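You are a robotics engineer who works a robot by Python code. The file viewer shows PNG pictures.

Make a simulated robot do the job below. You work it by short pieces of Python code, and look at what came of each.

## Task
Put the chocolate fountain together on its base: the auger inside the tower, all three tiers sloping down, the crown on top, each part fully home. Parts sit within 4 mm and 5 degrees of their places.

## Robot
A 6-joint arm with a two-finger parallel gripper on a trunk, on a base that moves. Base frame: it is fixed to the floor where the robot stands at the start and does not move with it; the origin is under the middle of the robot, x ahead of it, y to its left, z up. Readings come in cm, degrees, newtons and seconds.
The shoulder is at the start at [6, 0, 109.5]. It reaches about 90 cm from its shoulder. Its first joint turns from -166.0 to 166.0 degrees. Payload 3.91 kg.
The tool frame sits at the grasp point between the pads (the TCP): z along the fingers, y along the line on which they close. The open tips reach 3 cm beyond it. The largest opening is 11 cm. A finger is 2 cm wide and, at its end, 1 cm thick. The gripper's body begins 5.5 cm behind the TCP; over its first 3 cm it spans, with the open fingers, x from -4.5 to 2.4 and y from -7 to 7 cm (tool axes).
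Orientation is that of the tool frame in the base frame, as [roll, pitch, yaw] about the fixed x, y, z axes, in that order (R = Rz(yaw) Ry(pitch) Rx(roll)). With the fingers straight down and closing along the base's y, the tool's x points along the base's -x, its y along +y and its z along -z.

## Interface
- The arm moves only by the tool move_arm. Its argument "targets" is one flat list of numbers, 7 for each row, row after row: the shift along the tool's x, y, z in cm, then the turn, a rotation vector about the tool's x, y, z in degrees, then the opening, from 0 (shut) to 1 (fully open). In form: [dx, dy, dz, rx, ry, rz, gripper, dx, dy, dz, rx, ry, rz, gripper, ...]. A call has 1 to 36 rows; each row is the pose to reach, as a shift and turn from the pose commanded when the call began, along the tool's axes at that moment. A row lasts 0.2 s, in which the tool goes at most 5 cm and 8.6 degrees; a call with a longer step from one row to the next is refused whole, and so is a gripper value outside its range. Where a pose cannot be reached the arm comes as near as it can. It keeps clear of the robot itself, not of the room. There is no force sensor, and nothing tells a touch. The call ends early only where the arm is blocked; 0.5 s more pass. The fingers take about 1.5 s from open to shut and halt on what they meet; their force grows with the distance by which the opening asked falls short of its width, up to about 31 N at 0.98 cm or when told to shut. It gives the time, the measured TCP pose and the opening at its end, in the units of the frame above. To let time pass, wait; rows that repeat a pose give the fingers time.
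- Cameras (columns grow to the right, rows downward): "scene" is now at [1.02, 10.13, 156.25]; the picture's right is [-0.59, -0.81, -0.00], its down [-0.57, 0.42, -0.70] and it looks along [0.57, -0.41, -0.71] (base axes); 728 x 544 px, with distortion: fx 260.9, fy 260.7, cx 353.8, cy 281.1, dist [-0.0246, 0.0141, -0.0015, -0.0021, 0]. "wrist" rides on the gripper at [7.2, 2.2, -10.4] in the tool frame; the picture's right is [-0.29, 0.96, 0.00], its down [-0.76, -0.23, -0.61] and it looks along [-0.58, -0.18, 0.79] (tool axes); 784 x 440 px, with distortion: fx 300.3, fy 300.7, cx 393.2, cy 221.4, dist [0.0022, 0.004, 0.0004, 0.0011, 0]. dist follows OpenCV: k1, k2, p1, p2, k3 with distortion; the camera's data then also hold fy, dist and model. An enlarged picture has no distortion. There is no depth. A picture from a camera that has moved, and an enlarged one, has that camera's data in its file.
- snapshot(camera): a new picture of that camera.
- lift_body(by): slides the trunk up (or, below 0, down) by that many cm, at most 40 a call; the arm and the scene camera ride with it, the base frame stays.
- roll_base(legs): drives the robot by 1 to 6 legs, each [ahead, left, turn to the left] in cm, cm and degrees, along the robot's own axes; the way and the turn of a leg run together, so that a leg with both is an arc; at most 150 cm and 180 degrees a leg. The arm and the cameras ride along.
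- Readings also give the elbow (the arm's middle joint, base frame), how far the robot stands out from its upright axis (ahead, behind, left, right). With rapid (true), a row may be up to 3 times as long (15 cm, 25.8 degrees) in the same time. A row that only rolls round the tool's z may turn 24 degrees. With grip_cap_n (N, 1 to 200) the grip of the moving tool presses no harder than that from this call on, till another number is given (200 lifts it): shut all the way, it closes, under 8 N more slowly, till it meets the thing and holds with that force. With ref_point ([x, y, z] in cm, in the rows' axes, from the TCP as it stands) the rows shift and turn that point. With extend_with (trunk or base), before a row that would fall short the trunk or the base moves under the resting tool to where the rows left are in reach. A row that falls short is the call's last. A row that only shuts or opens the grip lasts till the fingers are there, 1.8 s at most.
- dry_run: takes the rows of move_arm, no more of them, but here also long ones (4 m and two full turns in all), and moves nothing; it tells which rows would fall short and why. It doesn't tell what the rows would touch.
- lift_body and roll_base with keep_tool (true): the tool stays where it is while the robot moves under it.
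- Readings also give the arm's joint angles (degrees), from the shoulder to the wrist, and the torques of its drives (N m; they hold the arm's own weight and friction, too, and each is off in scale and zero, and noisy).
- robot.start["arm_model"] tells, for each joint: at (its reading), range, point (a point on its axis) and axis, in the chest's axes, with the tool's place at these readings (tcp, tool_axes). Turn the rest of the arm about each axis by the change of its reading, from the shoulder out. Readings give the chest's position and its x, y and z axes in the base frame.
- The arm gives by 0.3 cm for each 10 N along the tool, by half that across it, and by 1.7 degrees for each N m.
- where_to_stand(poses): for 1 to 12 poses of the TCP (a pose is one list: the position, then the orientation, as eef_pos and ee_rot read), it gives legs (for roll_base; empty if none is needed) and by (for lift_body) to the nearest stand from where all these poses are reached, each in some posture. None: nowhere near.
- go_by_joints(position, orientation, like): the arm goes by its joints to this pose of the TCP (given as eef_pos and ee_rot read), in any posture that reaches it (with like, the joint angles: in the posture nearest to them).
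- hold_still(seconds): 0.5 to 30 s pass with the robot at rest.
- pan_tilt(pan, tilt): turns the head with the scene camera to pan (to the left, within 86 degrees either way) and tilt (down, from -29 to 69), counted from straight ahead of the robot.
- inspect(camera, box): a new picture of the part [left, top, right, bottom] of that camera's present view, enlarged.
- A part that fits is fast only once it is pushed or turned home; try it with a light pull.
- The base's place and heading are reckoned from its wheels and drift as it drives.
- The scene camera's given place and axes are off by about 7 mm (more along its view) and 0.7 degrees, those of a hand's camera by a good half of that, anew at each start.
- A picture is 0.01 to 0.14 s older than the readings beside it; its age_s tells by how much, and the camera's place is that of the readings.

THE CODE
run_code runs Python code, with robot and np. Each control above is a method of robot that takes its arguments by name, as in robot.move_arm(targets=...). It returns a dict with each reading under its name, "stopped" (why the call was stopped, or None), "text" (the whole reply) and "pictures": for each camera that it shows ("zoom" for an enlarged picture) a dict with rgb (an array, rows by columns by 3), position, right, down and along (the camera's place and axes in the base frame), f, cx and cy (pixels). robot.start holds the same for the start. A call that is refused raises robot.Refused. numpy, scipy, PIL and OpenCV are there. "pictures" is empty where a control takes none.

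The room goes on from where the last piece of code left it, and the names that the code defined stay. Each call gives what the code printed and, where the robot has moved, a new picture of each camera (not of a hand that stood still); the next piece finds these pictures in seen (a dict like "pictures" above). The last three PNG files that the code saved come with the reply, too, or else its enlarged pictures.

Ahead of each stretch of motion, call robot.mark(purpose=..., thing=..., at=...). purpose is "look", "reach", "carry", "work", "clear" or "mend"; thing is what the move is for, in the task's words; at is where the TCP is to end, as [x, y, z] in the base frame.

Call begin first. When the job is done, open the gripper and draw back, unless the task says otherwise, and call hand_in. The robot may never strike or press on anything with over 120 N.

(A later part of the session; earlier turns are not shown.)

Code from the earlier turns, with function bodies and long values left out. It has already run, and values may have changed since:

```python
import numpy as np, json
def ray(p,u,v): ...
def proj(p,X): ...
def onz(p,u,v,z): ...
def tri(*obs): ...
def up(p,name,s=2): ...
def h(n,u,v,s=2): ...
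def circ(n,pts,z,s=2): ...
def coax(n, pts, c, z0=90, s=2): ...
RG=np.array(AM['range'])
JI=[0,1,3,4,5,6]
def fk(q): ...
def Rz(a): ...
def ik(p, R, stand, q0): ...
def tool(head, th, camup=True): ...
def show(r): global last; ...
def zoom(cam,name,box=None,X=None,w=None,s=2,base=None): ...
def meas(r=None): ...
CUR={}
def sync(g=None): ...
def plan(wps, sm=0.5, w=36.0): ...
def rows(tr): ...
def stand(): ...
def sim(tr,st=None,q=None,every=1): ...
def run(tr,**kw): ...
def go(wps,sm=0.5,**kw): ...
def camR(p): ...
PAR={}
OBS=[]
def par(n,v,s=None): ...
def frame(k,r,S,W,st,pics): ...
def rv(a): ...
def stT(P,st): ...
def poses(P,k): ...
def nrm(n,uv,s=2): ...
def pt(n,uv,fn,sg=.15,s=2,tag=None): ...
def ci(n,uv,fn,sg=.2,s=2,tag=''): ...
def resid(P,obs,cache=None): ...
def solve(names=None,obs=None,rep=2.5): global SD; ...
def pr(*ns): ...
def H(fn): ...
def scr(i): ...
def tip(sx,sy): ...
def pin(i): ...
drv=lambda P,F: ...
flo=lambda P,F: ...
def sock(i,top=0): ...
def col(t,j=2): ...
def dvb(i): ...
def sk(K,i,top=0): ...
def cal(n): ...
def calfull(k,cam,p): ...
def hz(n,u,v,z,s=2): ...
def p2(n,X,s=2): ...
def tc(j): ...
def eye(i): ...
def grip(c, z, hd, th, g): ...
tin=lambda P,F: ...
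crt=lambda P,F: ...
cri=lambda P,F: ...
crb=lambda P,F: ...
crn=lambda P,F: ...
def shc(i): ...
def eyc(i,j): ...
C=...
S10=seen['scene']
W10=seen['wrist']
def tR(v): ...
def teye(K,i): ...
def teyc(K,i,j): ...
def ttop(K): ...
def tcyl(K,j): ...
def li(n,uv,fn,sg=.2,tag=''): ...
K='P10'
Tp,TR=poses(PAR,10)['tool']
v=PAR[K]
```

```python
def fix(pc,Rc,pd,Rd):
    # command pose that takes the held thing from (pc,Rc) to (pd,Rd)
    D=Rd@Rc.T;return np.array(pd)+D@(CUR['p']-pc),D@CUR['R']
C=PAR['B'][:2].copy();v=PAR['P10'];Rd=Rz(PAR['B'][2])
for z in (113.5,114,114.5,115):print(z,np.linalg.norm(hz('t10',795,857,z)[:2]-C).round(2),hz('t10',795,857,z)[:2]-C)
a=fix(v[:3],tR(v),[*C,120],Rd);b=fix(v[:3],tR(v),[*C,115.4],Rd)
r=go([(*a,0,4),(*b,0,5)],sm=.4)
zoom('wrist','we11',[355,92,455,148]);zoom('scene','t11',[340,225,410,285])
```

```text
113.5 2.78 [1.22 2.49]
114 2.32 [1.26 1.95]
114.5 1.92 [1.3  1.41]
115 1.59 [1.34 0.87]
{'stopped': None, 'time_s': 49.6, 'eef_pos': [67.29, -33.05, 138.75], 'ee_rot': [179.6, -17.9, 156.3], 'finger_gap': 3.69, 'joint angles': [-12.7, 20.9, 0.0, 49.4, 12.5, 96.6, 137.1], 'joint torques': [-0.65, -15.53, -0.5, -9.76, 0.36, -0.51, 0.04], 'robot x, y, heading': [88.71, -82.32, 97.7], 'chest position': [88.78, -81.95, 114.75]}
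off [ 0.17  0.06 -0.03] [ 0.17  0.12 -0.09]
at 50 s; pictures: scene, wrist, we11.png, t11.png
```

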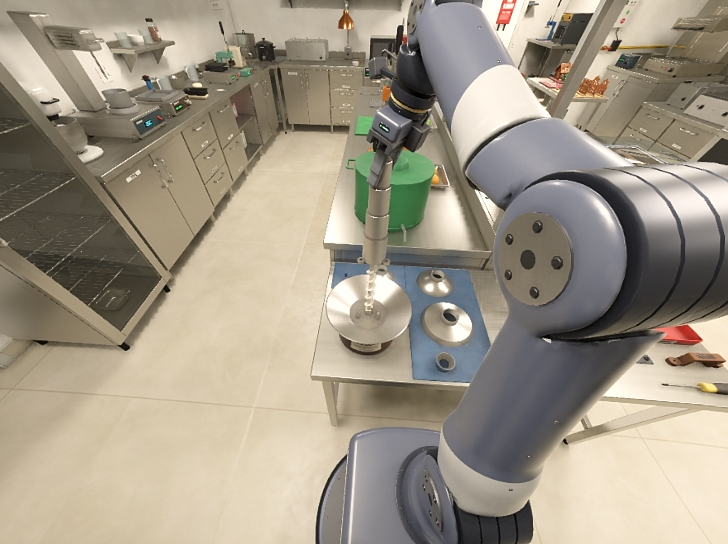

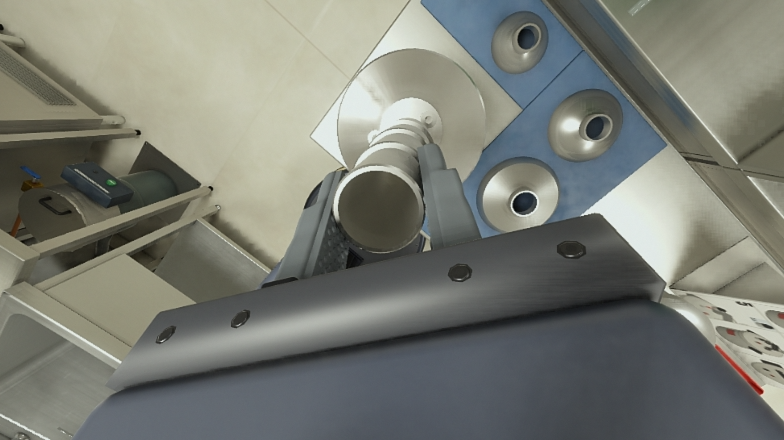

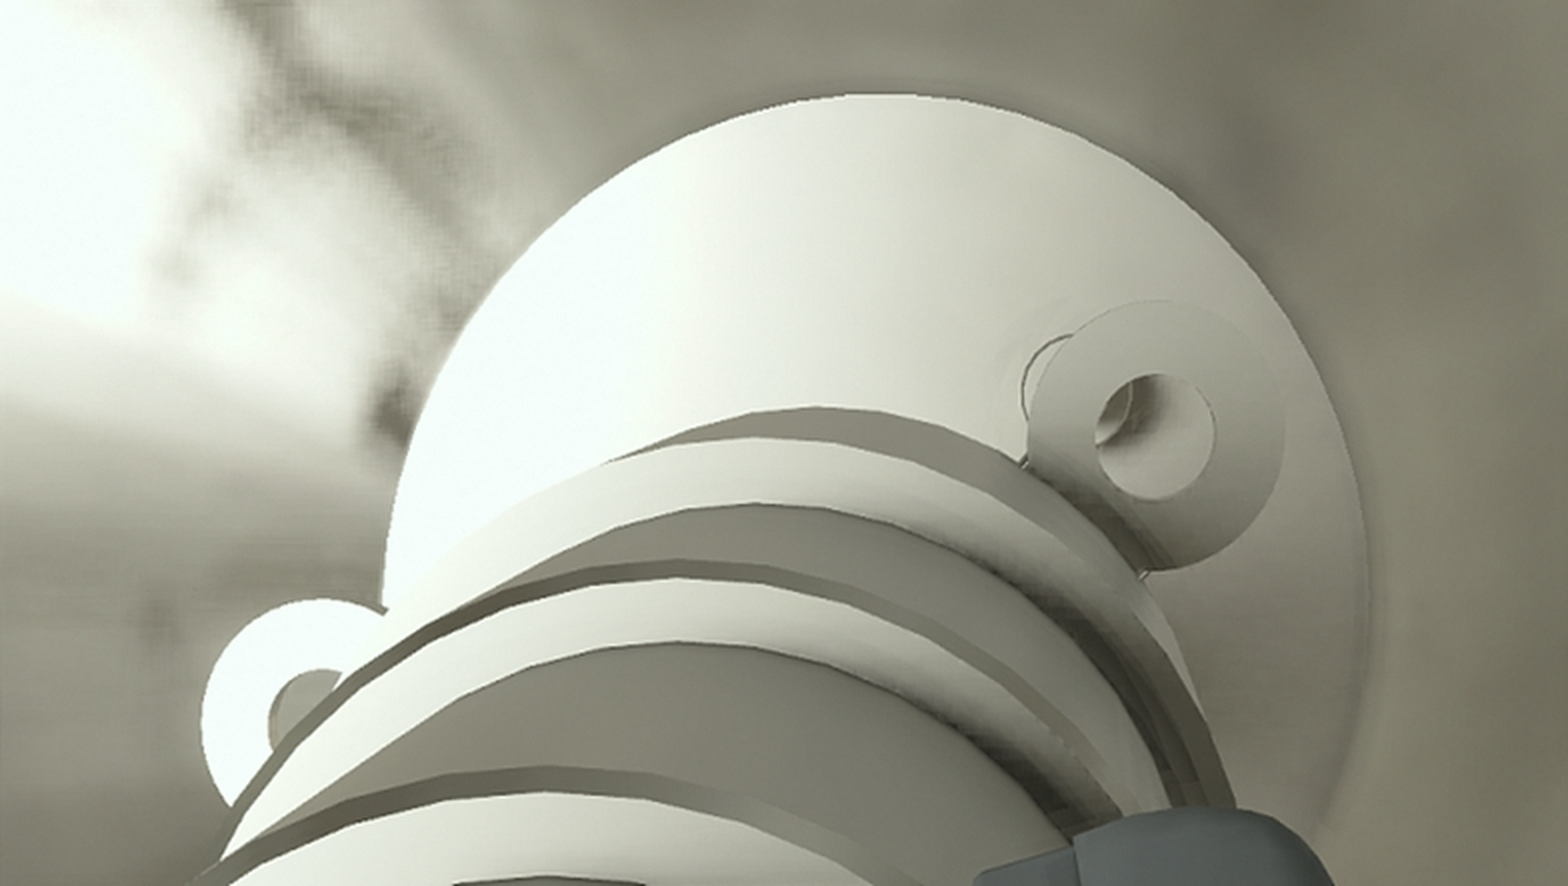

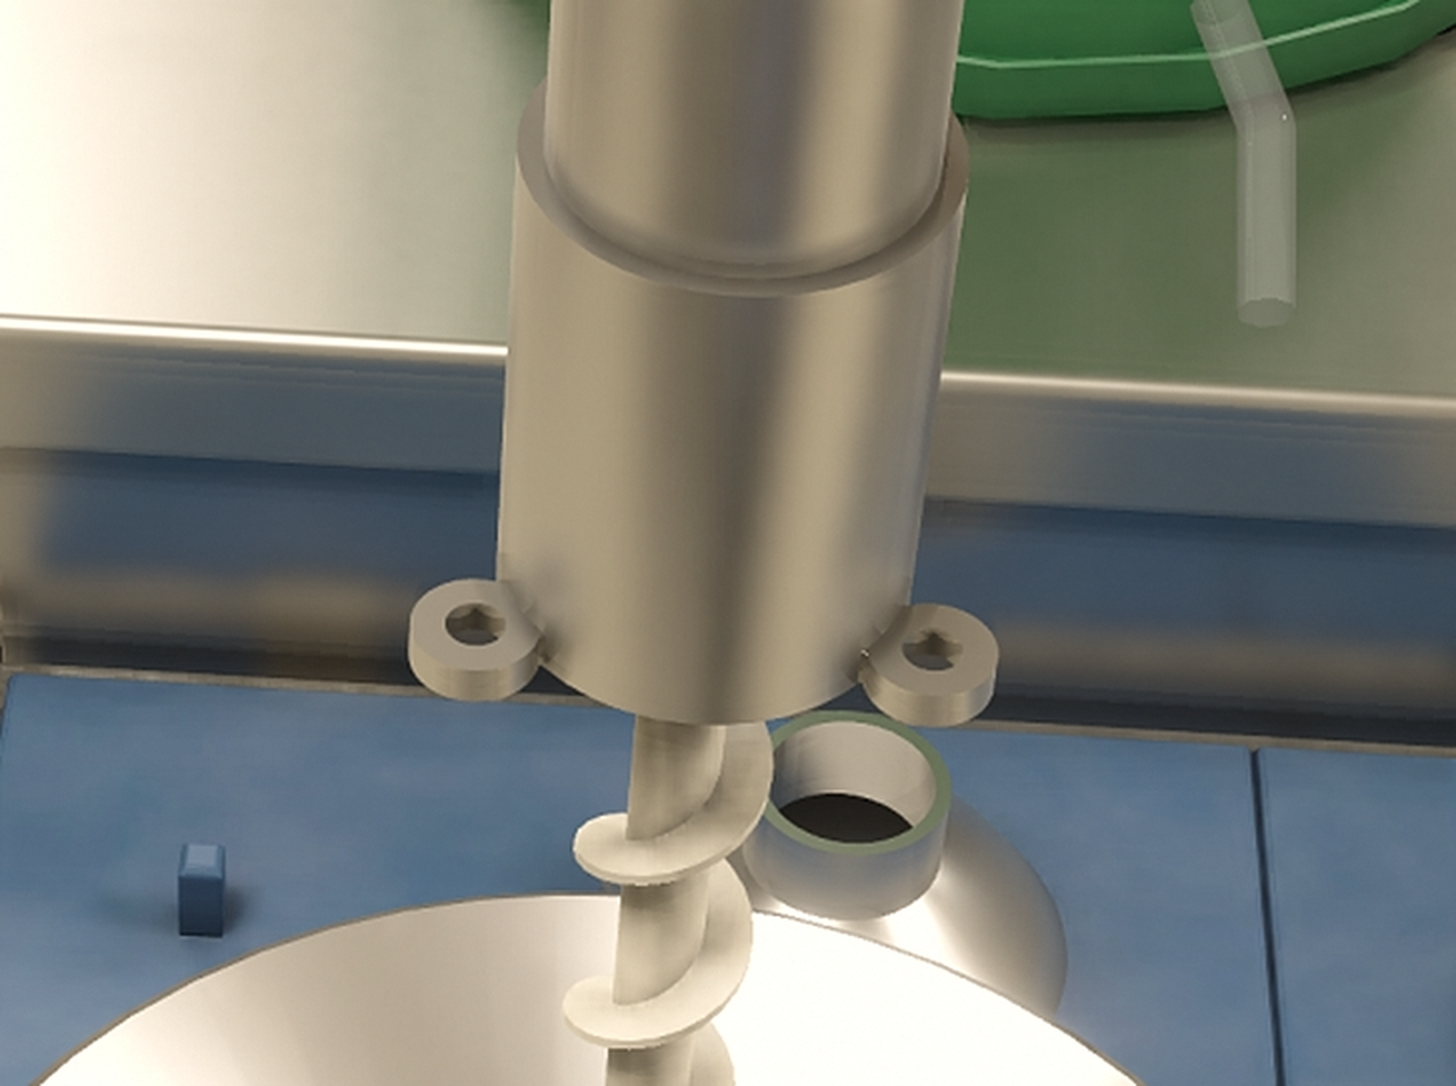

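```python
S11=seen['scene'];W11=seen['wrist'];frame(11,last,S11,W11,2,['we11','t11'])
K='P11';par(K,[*C,115.4,0,0,98.2])
# the tower sits in the hand as in the last picture
def inhand(K0,k0):
    def f(P,F):
        Tp,TR=poses(P,k0)['tool'];return F['tool'][0]+F['tool'][1]@(TR.T@(P[K0][:3]-Tp)),F['tool'][1]@TR.T@tR(P[K0])
    return f
ih=inhand('P10',10);del PAR[K]
def heye(i):
    def f(P,F):
        c,R=ih(P,F);return c+R@np.array([P['B'][3]*np.cos(np.radians(120*i)),P['B'][3]*np.sin(np.radians(120*i)),P['Tz'][4]])
    return f
def hcyl(j):
    def f(P,F):
        c,R=ih(P,F);return c+R[:,2]*(3+6*j),P['Tr'][j],R[:,2]
    return f
pt('t11',(474,624),heye(1),.12);pt('t11',(932,650),heye(2),.12);li('t11',[(514,200),(498,530),(962,220),(917,560)],hcyl(0))
ci('we11',[(885,92),(1370,590),(382,590),(600,183),(1200,213)],flo,.2)
ci('t11',[(845,710),(951,790),(858,855)],col('Ts'),.25)
ci('we11',[(1021,390),(1050,343),(1132,395)],shc(0),.2)
solve();F=poses(PAR,11);c,R=ih(PAR,F);print(c,c[:2]-PAR['B'][:2],R[:,2]*24.4+c-np.r_[PAR['B'][:2],0],np.degrees(np.arctan2(R[1,0],R[0,0]))-PAR['B'][2]);pr('B','At','T11')
```

```text
it 1 rms 0.43
  big we10  [-0.1 -2.8]
[ 66.97 -32.78 115.4 ] [0.1  0.28] [  0.08   0.12 139.8 ] 0.20442080432815146
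B [ 66.87 -33.06  98.21   3.59  91.17  93.38  94.14   5.99] +- [0.04 0.04 0.09 0.   0.11 0.12 0.11 0.01]
At [ 66.85 -33.11 120.5 ] +- [0.04 0.07 0.12]
T11 [-0.01 -0.01  0.   -0.03 -0.01 -0.01] +- [0.04 0.04 0.04 0.06 0.06 0.08]
at 50 s; pictures: none, as the robot has not moved
```

```python
p0=CUR['p'].copy()
r=go([(p0+[-.1,-.26,-.3],None,0,1.2),(p0+[-.1,-.26,-4.4],None,0,3)],sm=.3)
zoom('wrist','we12',[355,92,455,148]);zoom('scene','t12',[338,240,408,300])
```

```text
{'stopped': None, 'time_s': 52.1, 'eef_pos': [67.03, -33.3, 134.37], 'ee_rot': [179.6, -17.9, 156.3], 'finger_gap': 3.69, 'joint angles': [-13.0, 19.1, 0.0, 59.3, 12.4, 88.6, 135.6], 'joint torques': [-0.13, -15.06, -0.42, -9.39, 0.42, -0.56, 0.05], 'robot x, y, heading': [88.71, -82.32, 97.7], 'chest position': [88.78, -81.95, 114.75]}
off [ 0.01  0.07 -0.01] [ 0.17  0.12 -0.09]
at 52 s; pictures: scene, wrist, we12.png, t12.png
```

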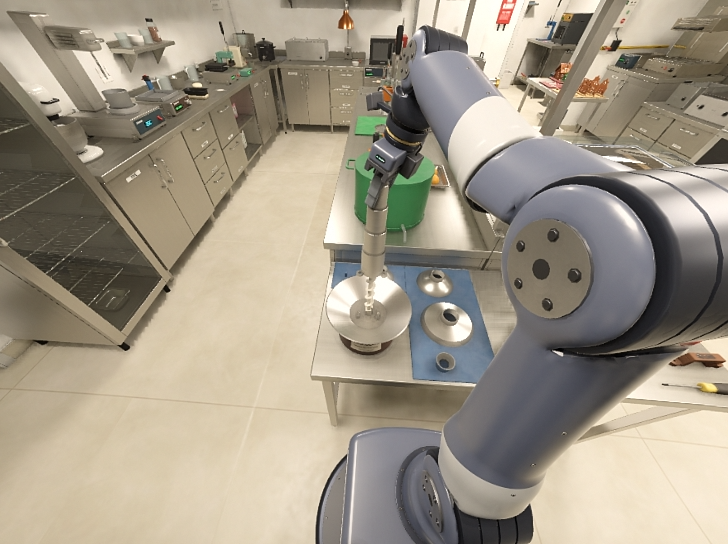

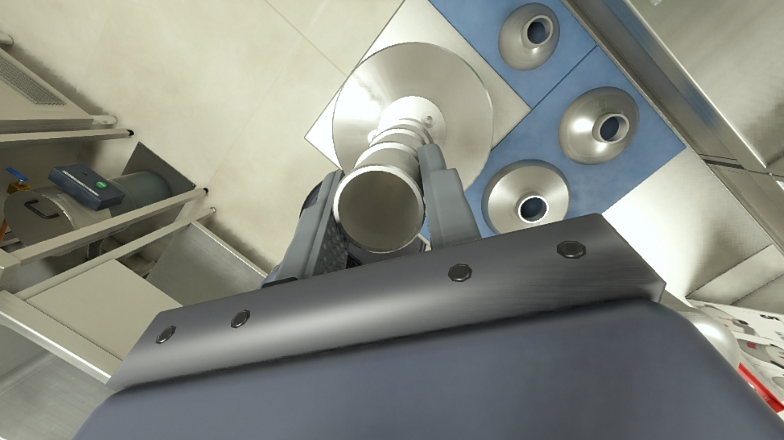

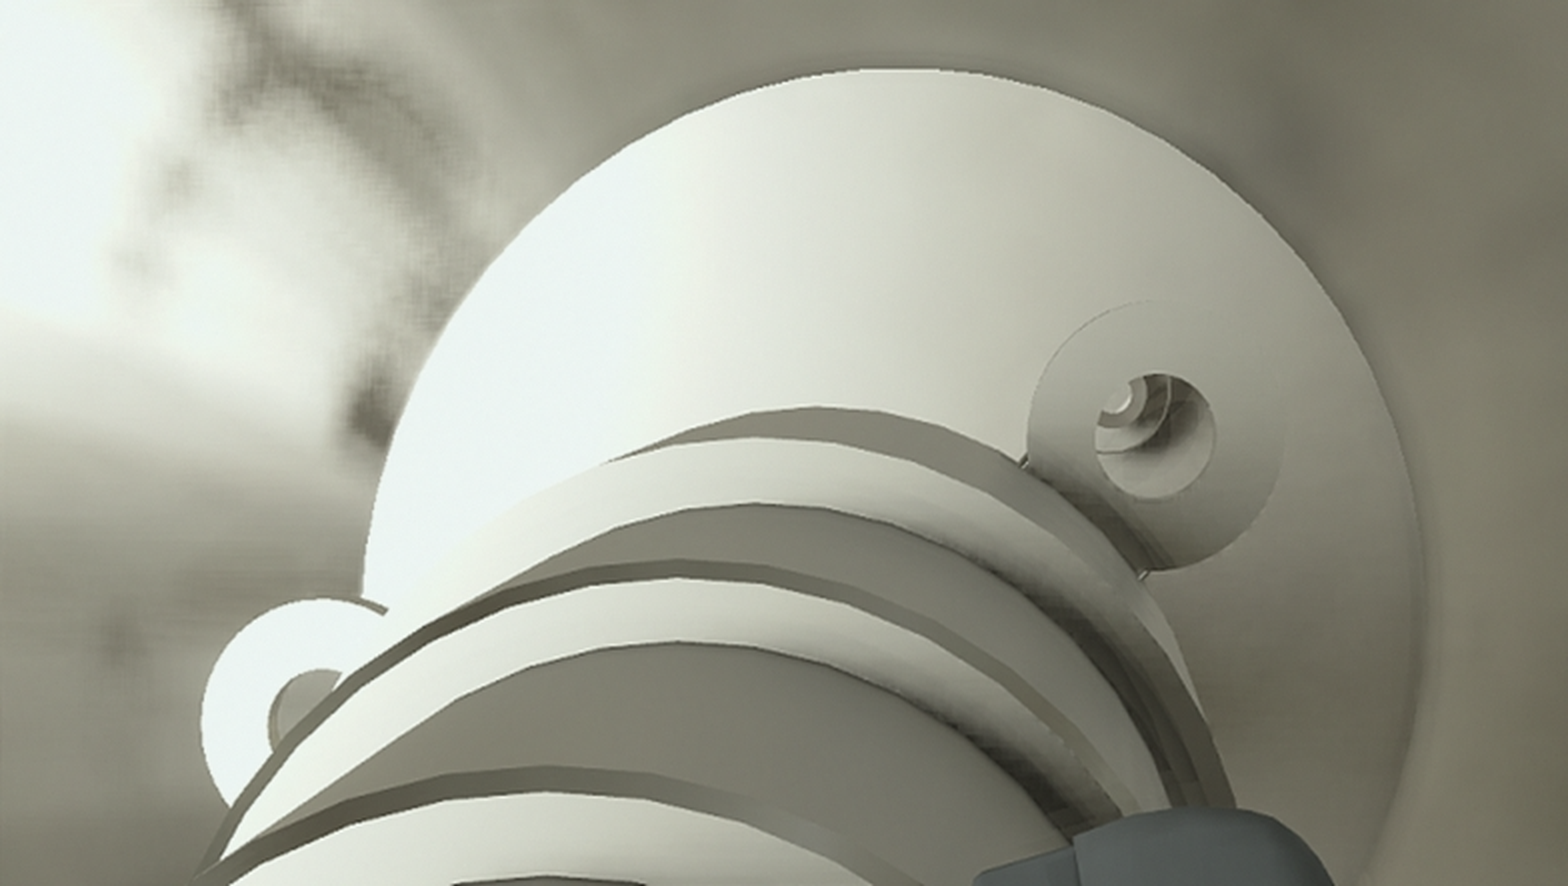

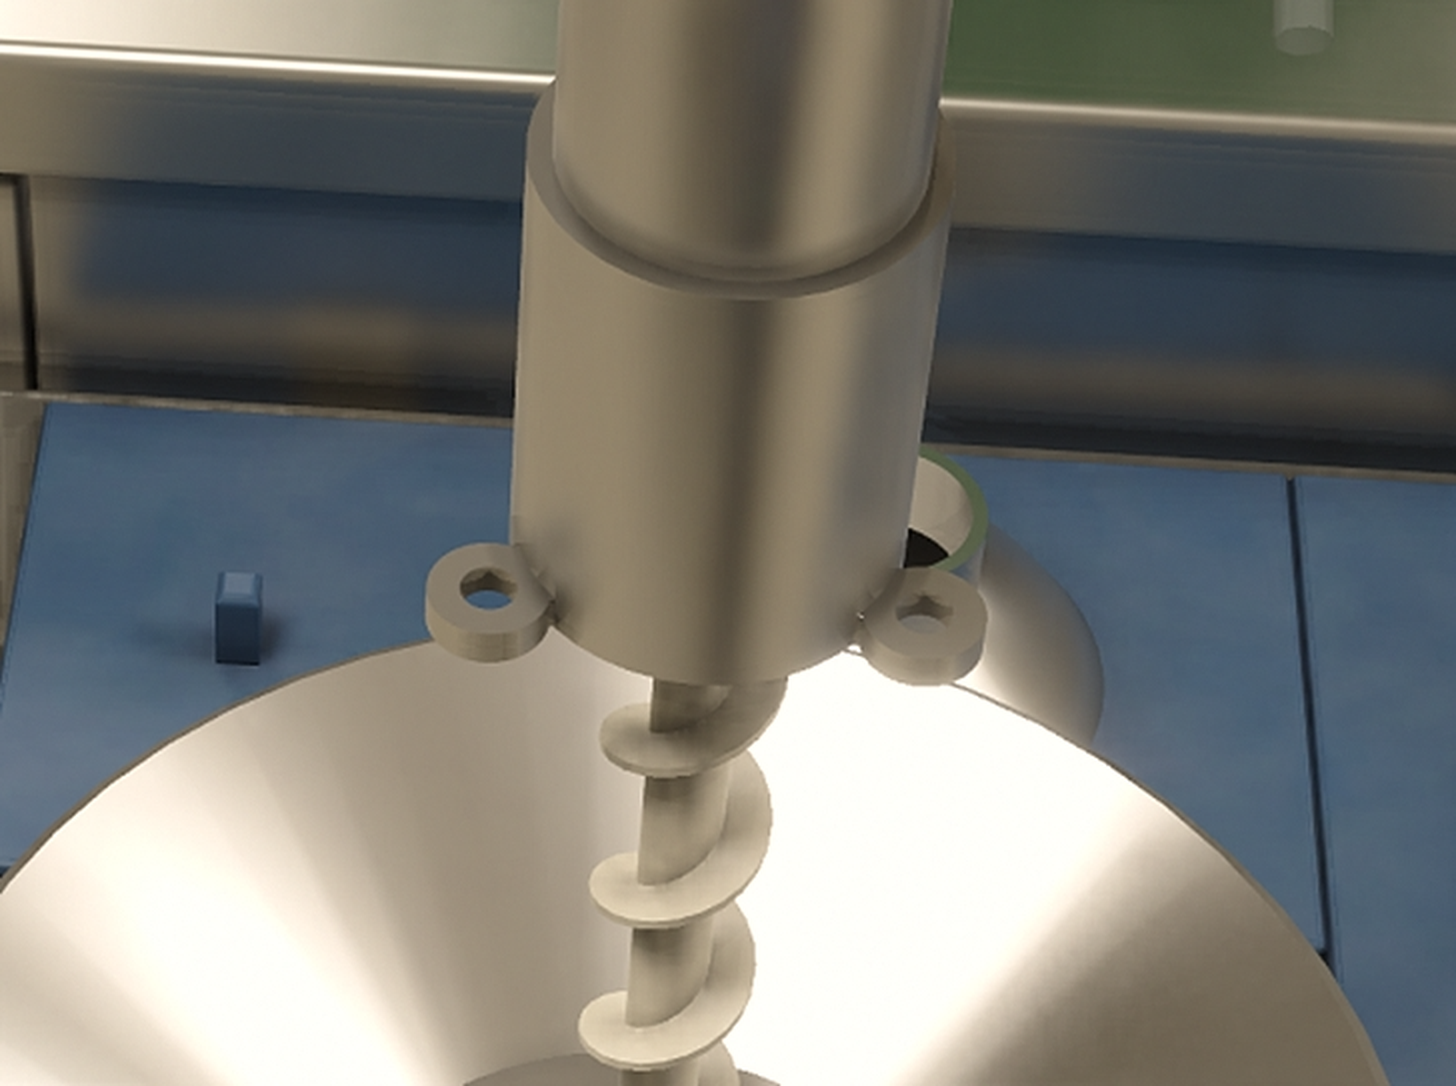

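```python
S12=seen['scene'];W12=seen['wrist'];frame(12,last,S12,W12,2,['we12','t12'])
pt('t12',(488,587),heye(1),.12);pt('t12',(924,611),heye(2),.15);li('t12',[(524,220),(512,500),(946,250),(905,550)],hcyl(0))
ci('we12',[(900,67),(1423,590),(363,580),(600,165),(1250,203)],flo,.2);pt('we12',(1116,398),pin(0),.12)
solve();F=poses(PAR,12);c,R=ih(PAR,F);C=PAR['B'][:2].copy();print(c,c[:2]-C,R[:,2]*24.4+c-np.r_[C,0],np.degrees(np.arctan2(R[1,0],R[0,0]))-PAR['B'][2])
d=C-c[:2]
if np.linalg.norm(d)<.2:
    p0=CUR['p'].copy()
    r=go([(p0+[*d,-2],None,0,5),(p0+[*d,96.2-c[2]],None,0,7),(p0+[*d,94.8-c[2]],None,0,3)],sm=.4)
    zoom('wrist','we13',[355,92,455,148]);zoom('scene','d13',[345,290,389,323])
```

```text
it 1 rms 0.43
  big we10  [-0.1 -2.9]
[ 66.78 -33.04 111.03] [-0.08  0.  ] [ -0.12  -0.14 135.43] 0.22534883879242784
{'stopped': None, 'time_s': 55.8, 'eef_pos': [67.09, -33.45, 118.11], 'ee_rot': [179.7, -17.8, 156.3], 'finger_gap': 3.69, 'joint angles': [-13.1, 22.2, 0.0, 83.4, 14.0, 62.2, 129.2], 'joint torques': [-0.32, -15.24, -0.35, -8.97, 0.4, -0.44, 0.0], 'robot x, y, heading': [88.71, -82.32, 97.7], 'chest position': [88.78, -81.95, 114.75]}
off [-0.01 -0.07 -0.04] [ 0.04  0.07 -0.06]
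at 56 s; pictures: scene, wrist, we13.png, d13.png
```

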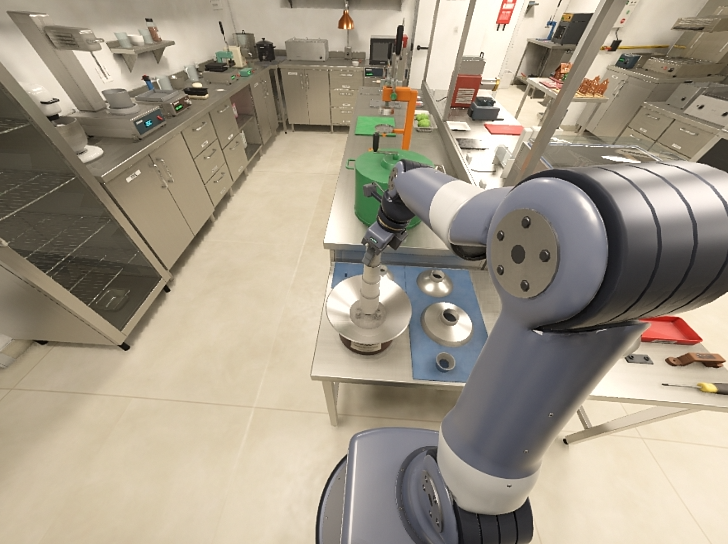

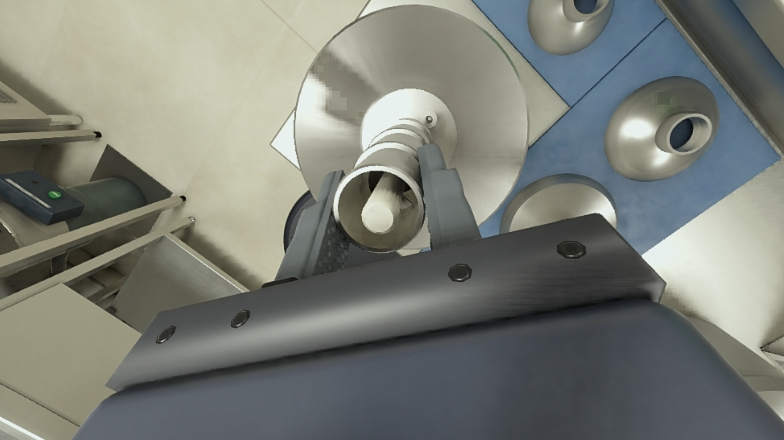

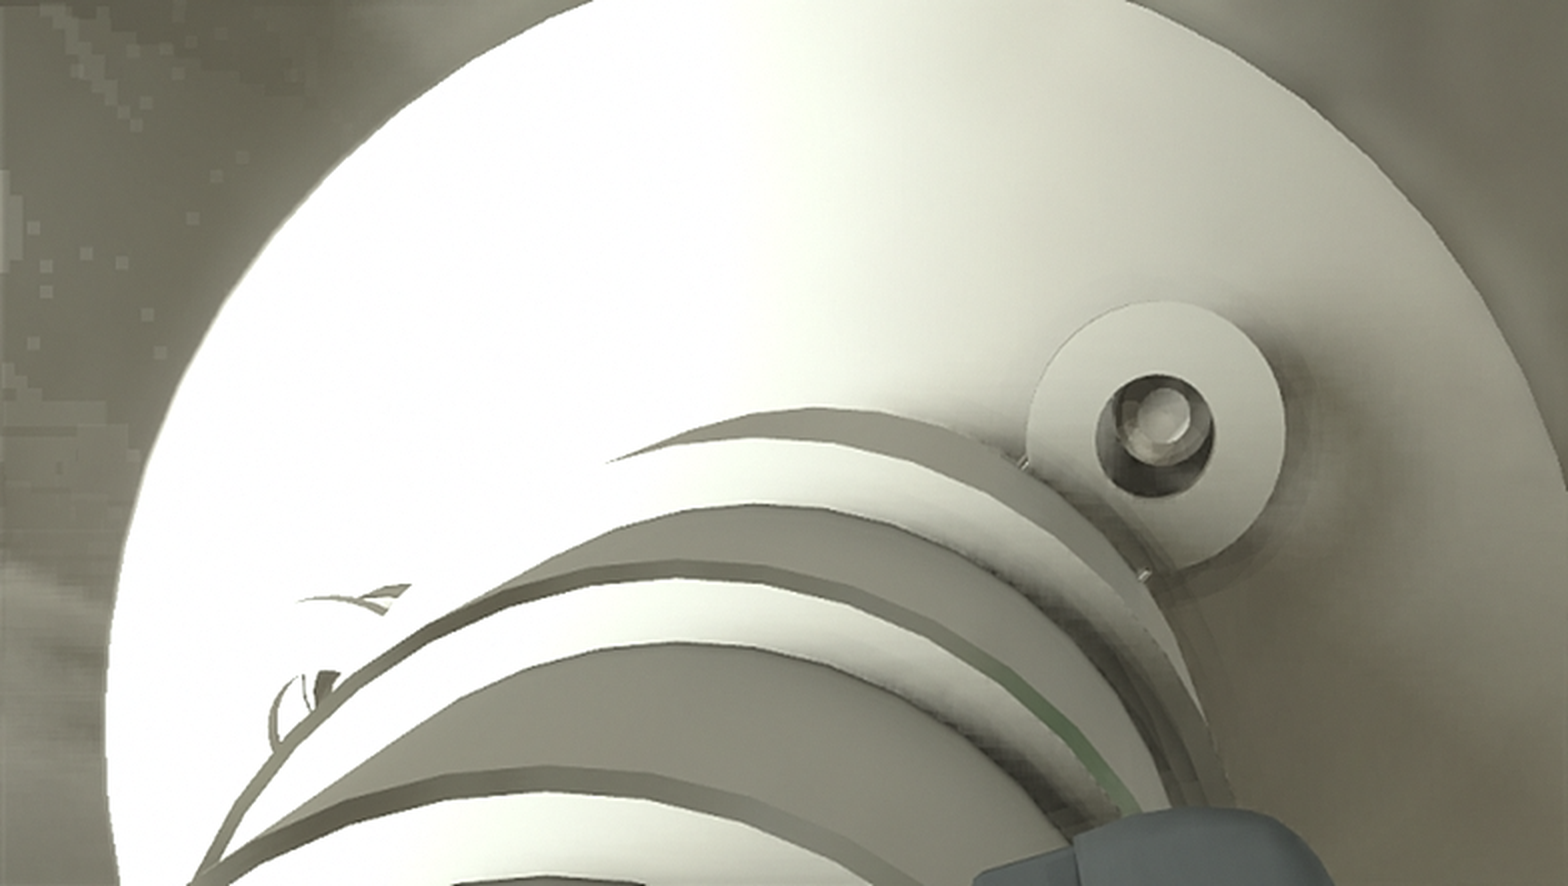

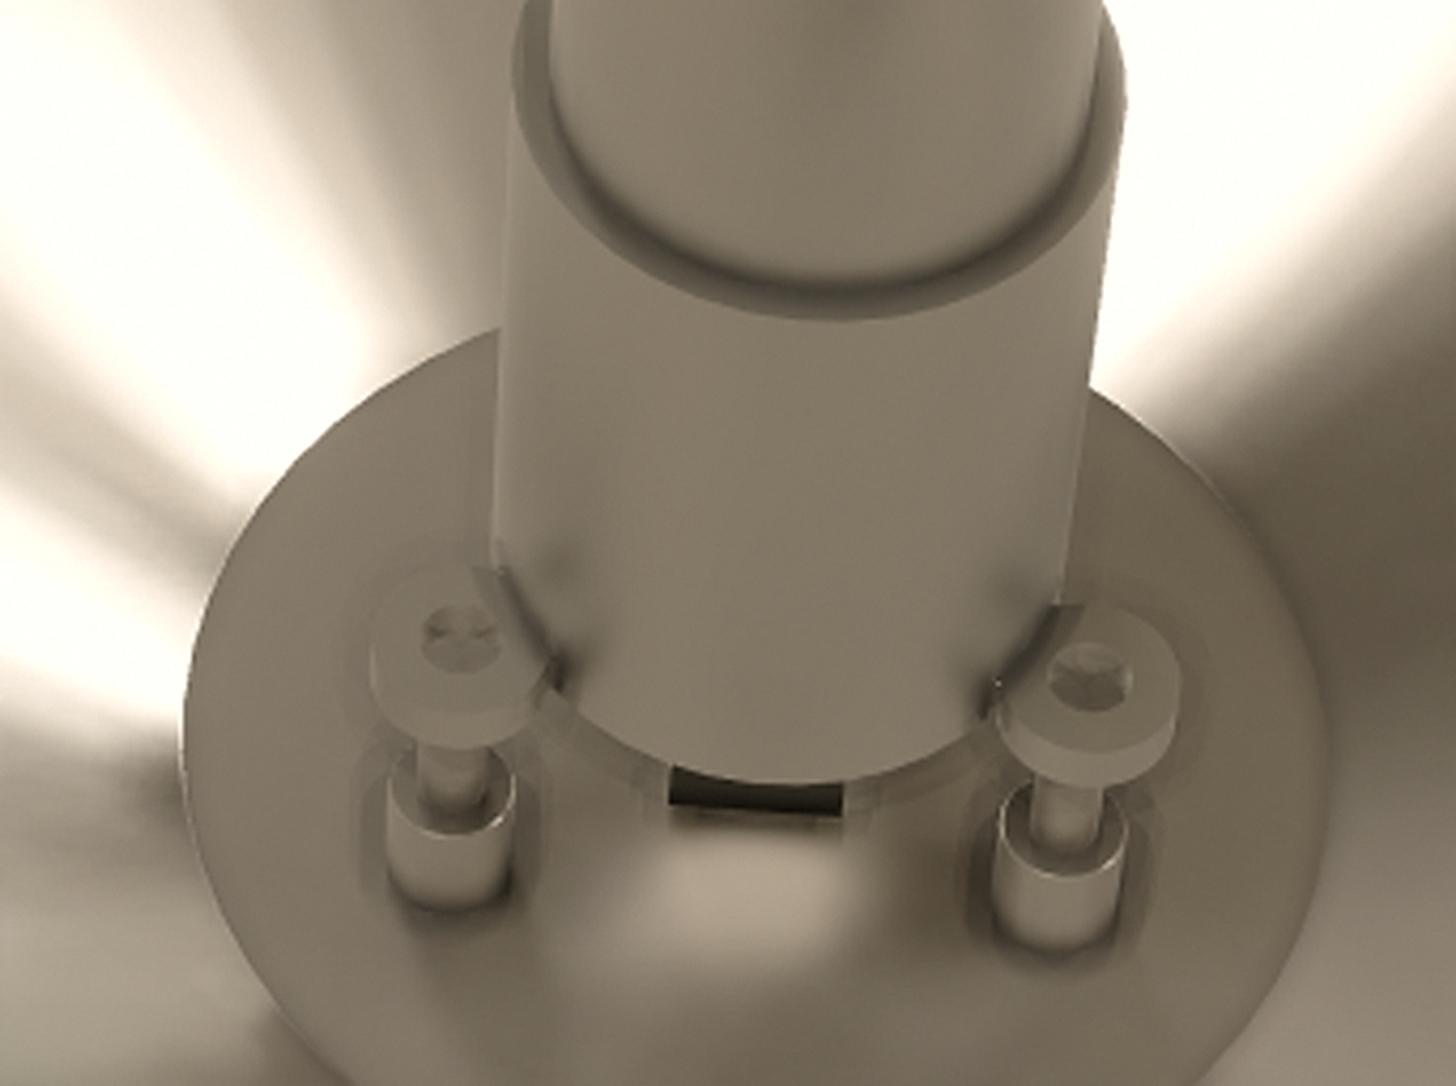

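```python
S13=seen['scene'];W13=seen['wrist'];frame(13,last,S13,W13,2,['we13','d13'])
pt('d13',(461,637),heye(1),.2);pt('d13',(1089,676),heye(2),.15);li('d13',[(1115,170),(1066,560),(503,250),(493,520)],hcyl(0))
ci('we13',[(104,720),(300,206),(590,1),(1130,1),(1400,190),(1560,470)],flo,.2);pt('we13',(1163,416),pin(0),.12)
ci('d13',[(184,735),(1332,780),(330,426),(1150,426)],flo,.3)
ci('d13',[(386,795),(515,792),(450,836)],shc(1),.2);ci('d13',[(999,830),(1127,835),(1062,876)],shc(2),.2)
solve();F=poses(PAR,13);c,R=ih(PAR,F);C=PAR['B'][:2].copy();print(c,c[:2]-C,R[:,2]*24.4+c-np.r_[C,0],np.degrees(np.arctan2(R[1,0],R[0,0]))-PAR['B'][2])
for i in range(3):print(heye(i)(PAR,F)-pin(i)(PAR,F))
pr('sh','B')
```

```text
it 2 rms 0.43
  big we10  [-0.1 -3.1]
[ 66.88 -33.17  94.77] [ 0.04 -0.13] [ -0.02  -0.26 119.17] 0.22872797014598234
[ 0.02 -0.13  1.24]
[ 0.05 -0.14  1.21]
[ 0.04 -0.12  1.23]
sh [92.58  0.64] +- [0.12 0.01]
B [ 66.84 -33.05  98.2    3.59  91.16  93.37  94.14   5.99] +- [0.03 0.03 0.08 0.   0.11 0.11 0.11 0.01]
at 56 s; pictures: none, as the robot has not moved
```

```python
robot.mark(purpose='work',thing='tower',at=[67.1,-33.3,115.9])
p0=CUR['p'].copy()
r=go([(p0+[-.04,.14,-.4],None,0,1.5),(p0+[-.04,.16,-2.5],None,0,2)],sm=.3)
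zoom('wrist','we14',[355,92,455,148]);zoom('scene','d14',[345,290,389,323]);zoom('wrist','wt14',[290,100,490,265])
```

```text
{'stopped': None, 'time_s': 57.7, 'eef_pos': [67.03, -33.22, 115.93], 'ee_rot': [179.8, -17.9, 156.2], 'finger_gap': 3.69, 'joint angles': [-12.9, 23.9, 0.0, 85.2, 14.7, 58.9, 128.1], 'joint torques': [0.21, -12.81, -0.12, -5.98, 0.13, -0.35, 0.07], 'robot x, y, heading': [88.71, -82.32, 97.7], 'chest position': [88.8, -81.98, 114.77]}
off [-0.03 -0.    0.28] [-0.    0.2  -0.13]
at 58 s; pictures: scene, wrist, we14.png, d14.png, wt14.png
```

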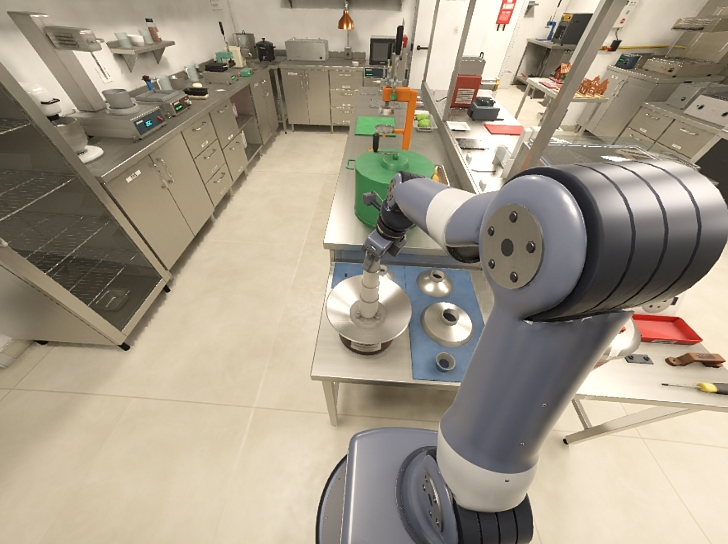

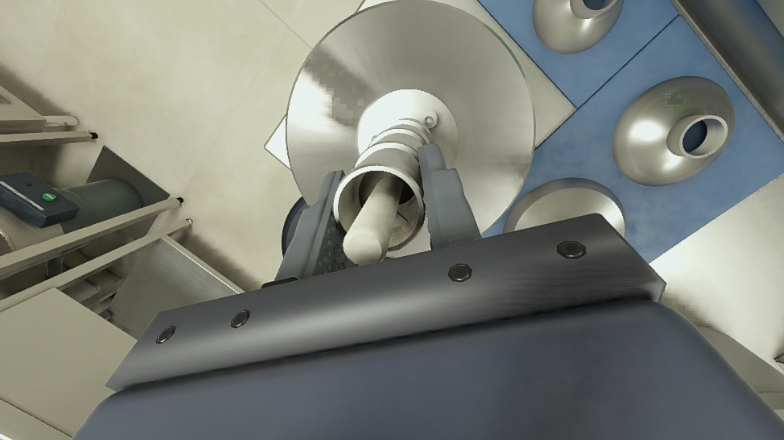

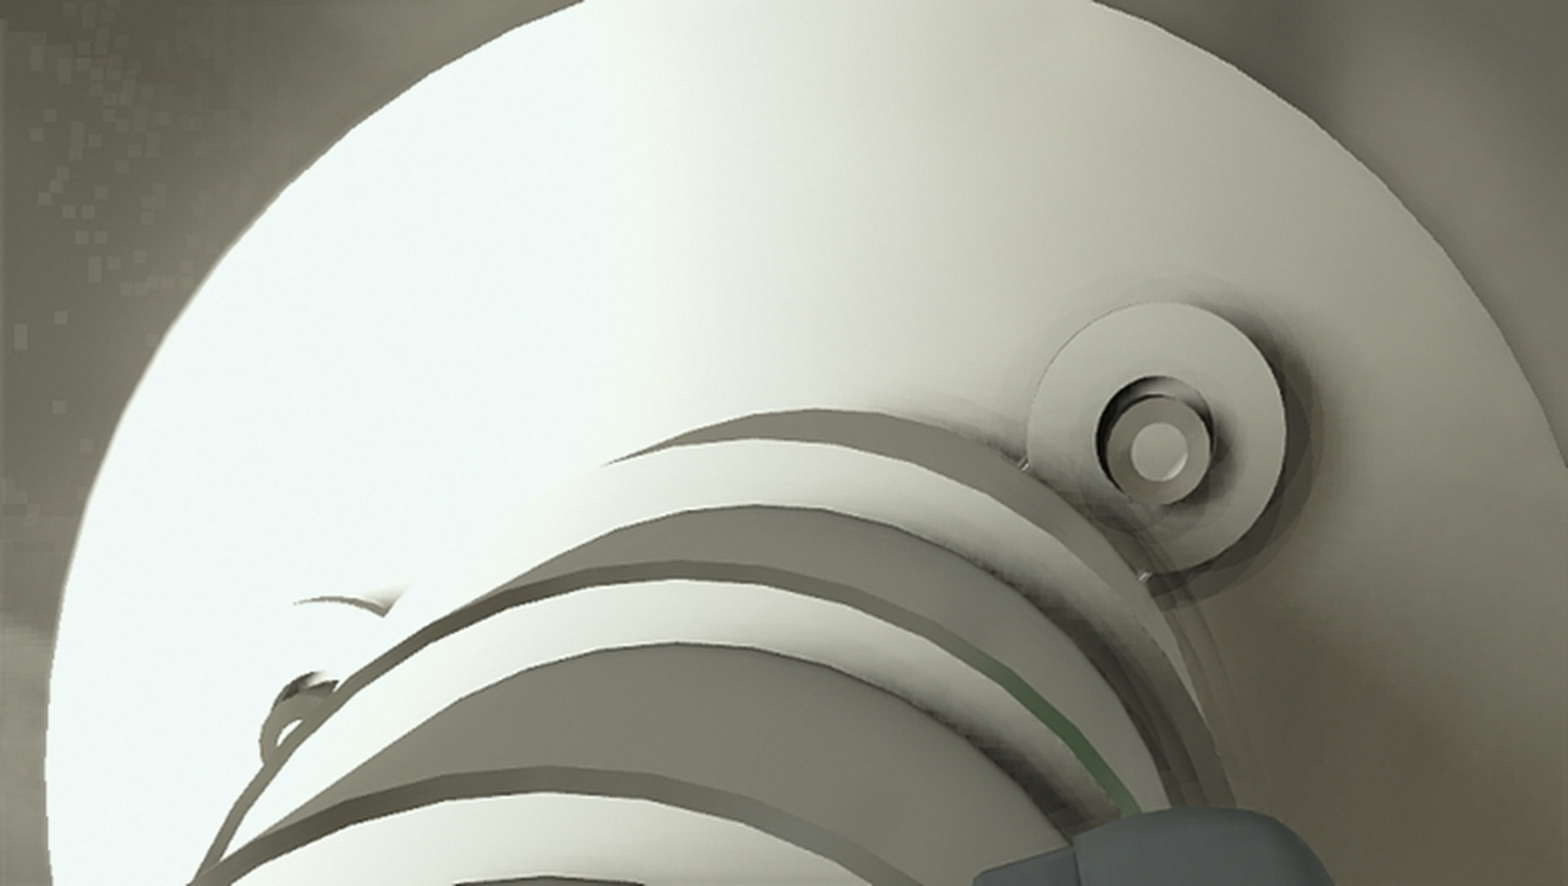

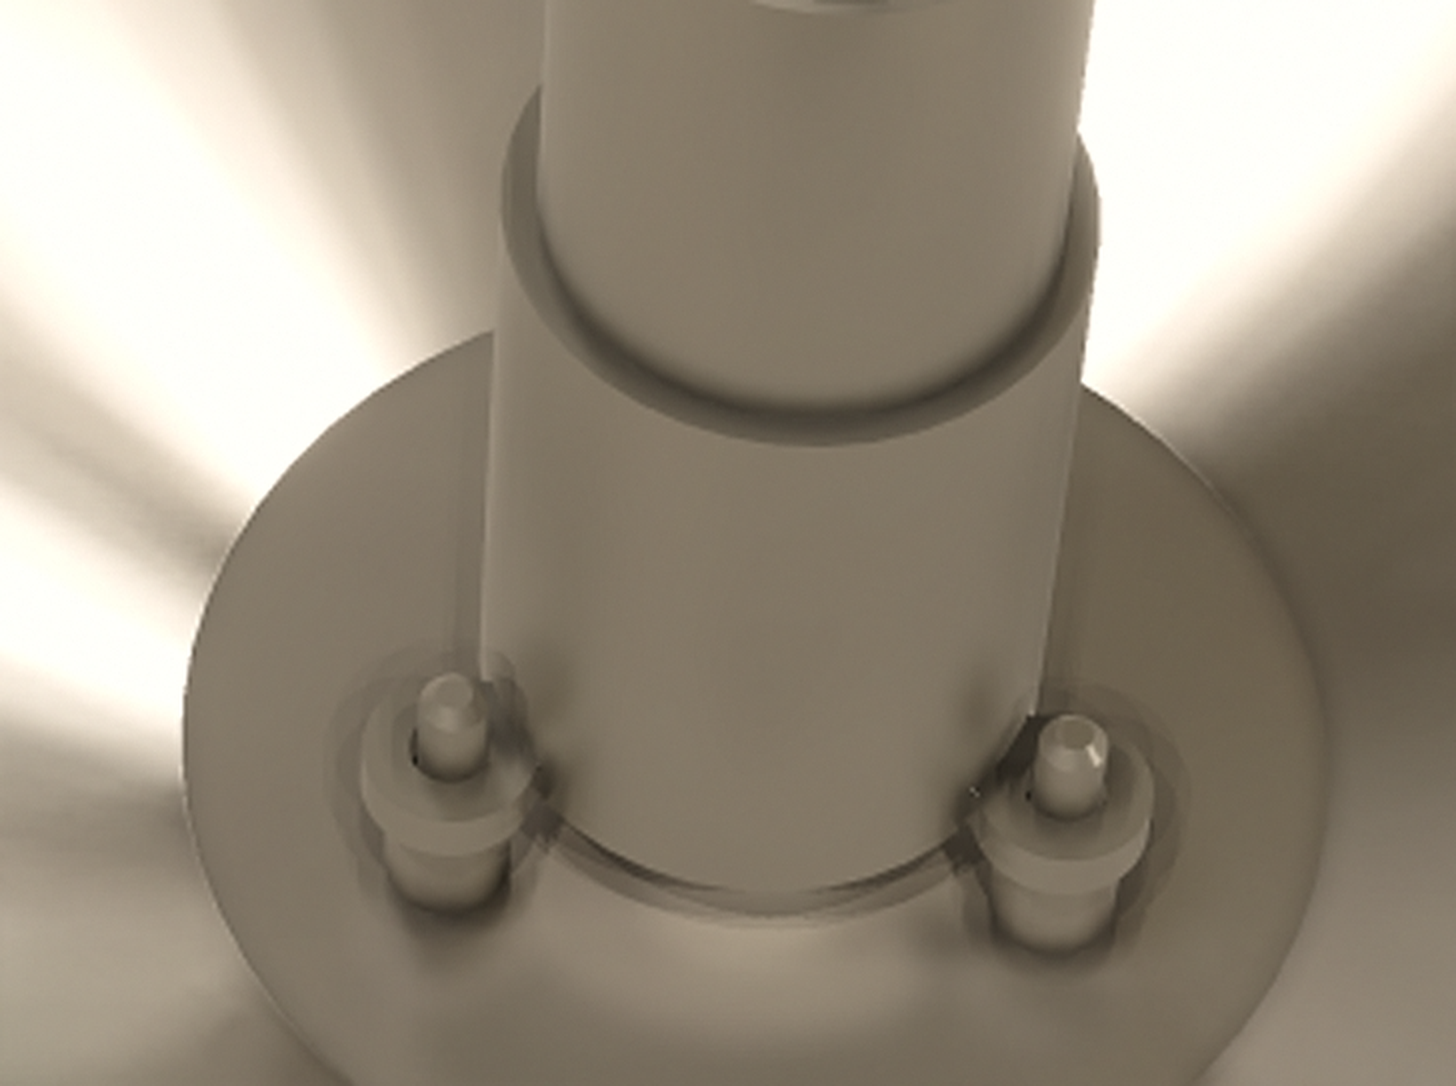

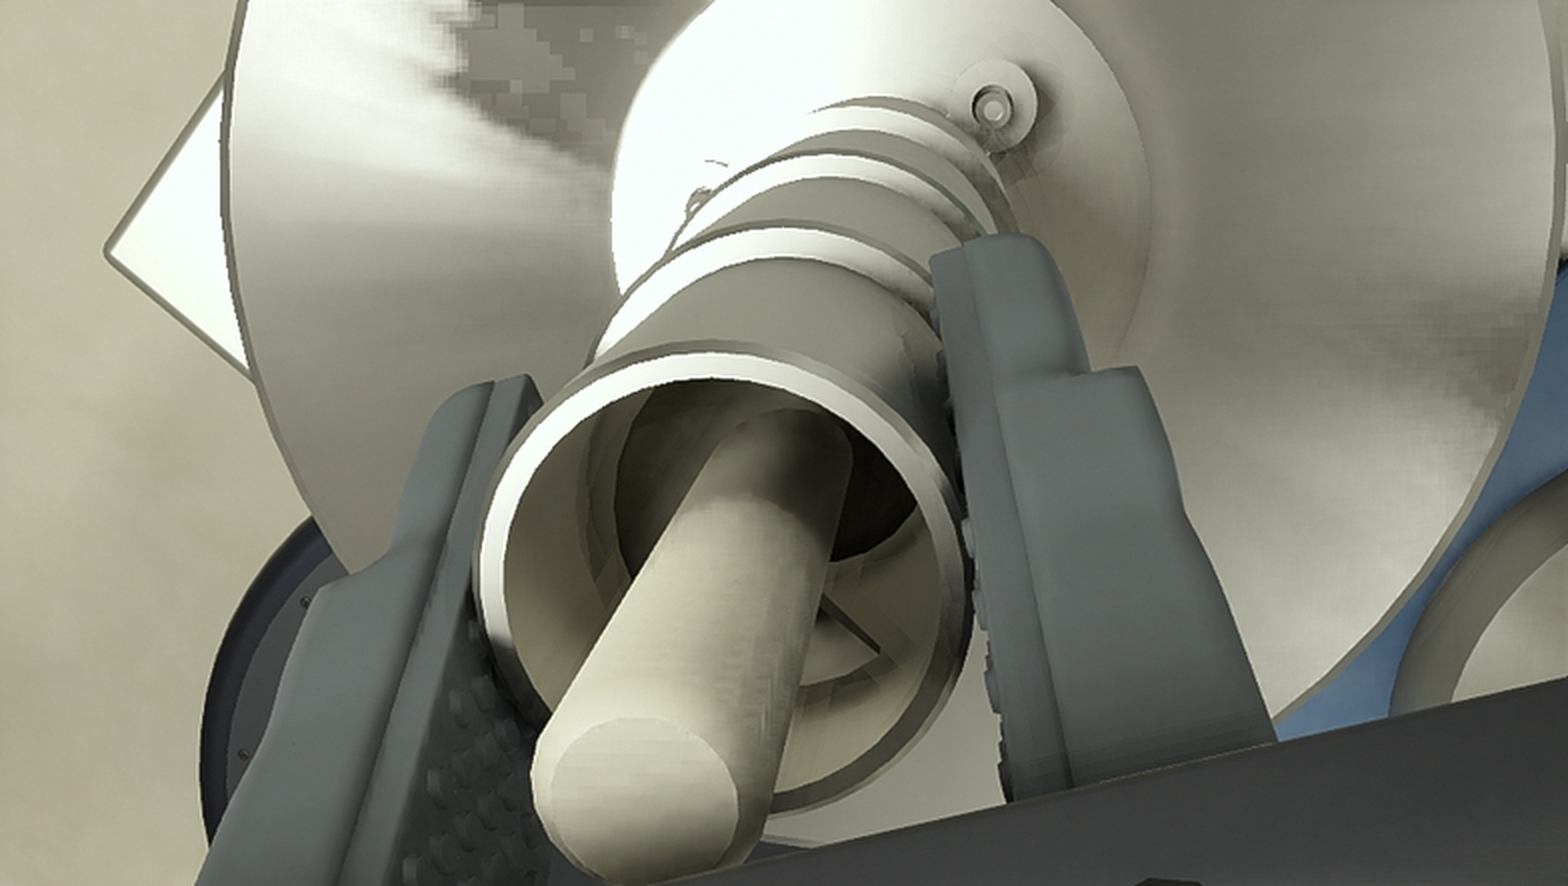

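```python
S14=seen['scene'];W14=seen['wrist']
ZS=PAR['sh'][0];C=PAR['B'][:2].copy()
def box(x,y,z,n=4):
    g=np.stack(np.meshgrid(*[np.linspace(a,b,max(2,int((b-a)/1.0)+1)) for a,b in (x,y,z)]),-1).reshape(-1,3);return g
def handpts(g):
    w=np.array([[4.6*np.cos(a),4.6*np.sin(a),z] for a in np.arange(0,6.28,.4) for z in np.arange(-24,-10,1.5)])
    return dict(fing=np.r_[box((-1,1),(g/2,g/2+1),(1,3)),box((-1,1),(-g/2-1,-g/2),(1,3)),box((-1,1),(g/2,g/2+1.7),(-5.5,1)),box((-1,1),(-g/2-1.7,-g/2),(-5.5,1))],
      body=np.r_[box((-2.6,2.6),(-7,7),(-11,-5.5)),box((-4.5,-2),(-2.5,2.5),(-10,-5.5)),w],cam=np.r_[box((5.8,10),(.3,4.7),(-13.5,-9.3)),box((4,9),(0,3),(-16,-11))])
def cyl(X,c,r,z0,z1):
    a=np.linalg.norm(X[:,:2]-c[:2],axis=1)-r;b=np.maximum(z0-X[:,2],X[:,2]-z1)
    return np.where((a>0)|(b>0),np.hypot(np.maximum(a,0),np.maximum(b,0)),np.maximum(a,b))
def tierobs(c,ztop,ro,rr): return [(c,ro,ztop-2.2,ztop)]+[(c,ro+(rr-ro)*(k+1)/6,ztop-5.2,ztop-2.15-3*((k+.3)/6)**1.5) for k in range(6)]
OB=dict(bowl=[(C,13.5,80,95.5)],tower=[(C,.7,91,120.5)]+[(C,PAR['Tr'][j],92,ZS+PAR['Tz'][j]) for j in range(4)],cooker=[(np.array([131.,-22.]),17,80,110)],
  crown=[(PAR['Cr'][:2],2.95,80,84.15)],**{t:tierobs(PAR[t][:2].copy(),85.72,PAR[t][2],PAR[t][4]) for t in('Tl','Tm','Ts')})
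def clear(tr,held=None,q=None):
    best={};q=np.array(last['joint angles'] if q is None else q,float);st=stand();mx=0
    for i,(p,R,g) in enumerate(tr):
        q2,e,pts=ik(p,R,st,q);mx=max(mx,np.abs(q2-q).max());q=q2
        if e>.01 or any(not RG[j][0]+2<q[j]<RG[j][1]-2 for j in JI):print('   !!',i,p.round(0),q[JI].round(0),round(e,2))
        S={k:(v@R.T+p,0) for k,v in handpts(g).items()}
        S['arm']=(np.r_[np.linspace(pts[1],pts[3],12),np.linspace(pts[3],pts[5],12)],7)
        if held is not None:S['held']=(held@R.T+p,0)
        for k,(X,m) in S.items():
            D={o:min(cyl(X,*c).min() for c in L)-m for o,L in OB.items()}
            D['table']=X[:,2].min()-m-80.55
            nn=(X[:,:2]-[42.7,-.7])@[-.141,.99];D['counter']=np.hypot(np.maximum(-nn,0),np.maximum(X[:,2]-90,0)).min()-m
            for o,d in D.items():
                if d<best.get((k,o),(4,))[0]:best[(k,o)]=(round(float(d),2),i)
    print(len(tr),'rows, max dq',round(mx),'end q',q[JI].round(0),best);return q
robot.mark(purpose='clear',thing='tower',at=[73,-36,120])
r=go([(CUR['p']+[0,0,.3],None,6.5,2)],sm=.2)
sync(6.5)
TT=55;G=1.8;ZC=PAR['zm'][0]+PAR['zc'][0]
HL=115
pL,RL=grip(PAR['Tl'],ZC-.3,HL,TT,G)
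p0=CUR['p'].copy();R0=CUR['R'].copy()
tr=plan([(p0-R0[:,2]*3+[1.5,-.7,0],None,7.5,10),(p0+[11,-4,2],tool(148,28),8.5,18),(pL+[0,-1.5,12],tool(HL+3,TT-3),8.5,20),(pL+[0,0,4.5],RL,8.5,12),(pL,RL,8.5,7)])
clear(tr)
```

```text
{'stopped': None, 'time_s': 59.9, 'eef_pos': [67.07, -33.25, 115.95], 'ee_rot': [179.8, -17.7, 156.2], 'finger_gap': 6.5, 'joint angles': [-13.0, 23.8, 0.0, 85.2, 14.6, 59.1, 128.2], 'joint torques': [-0.11, -14.08, -0.41, -6.93, 0.29, -0.3, -0.01], 'robot x, y, heading': [88.71, -82.32, 97.7], 'chest position': [88.79, -81.97, 114.75]}
off [ 0.01 -0.03  0.  ] [-0.08  0.01 -0.13]
21 rows, max dq 13 end q [ 30.  68.  97. 123.  46.  16.] {('fing', 'tower'): (1.39, 0), ('body', 'tower'): (1.48, 0), ('fing', 'Tl'): (0.41, 20), ('fing', 'table'): (3.35, 20), ('body', 'Tl'): (3.78, 20)}
at 60 s; pictures: scene, wrist
```

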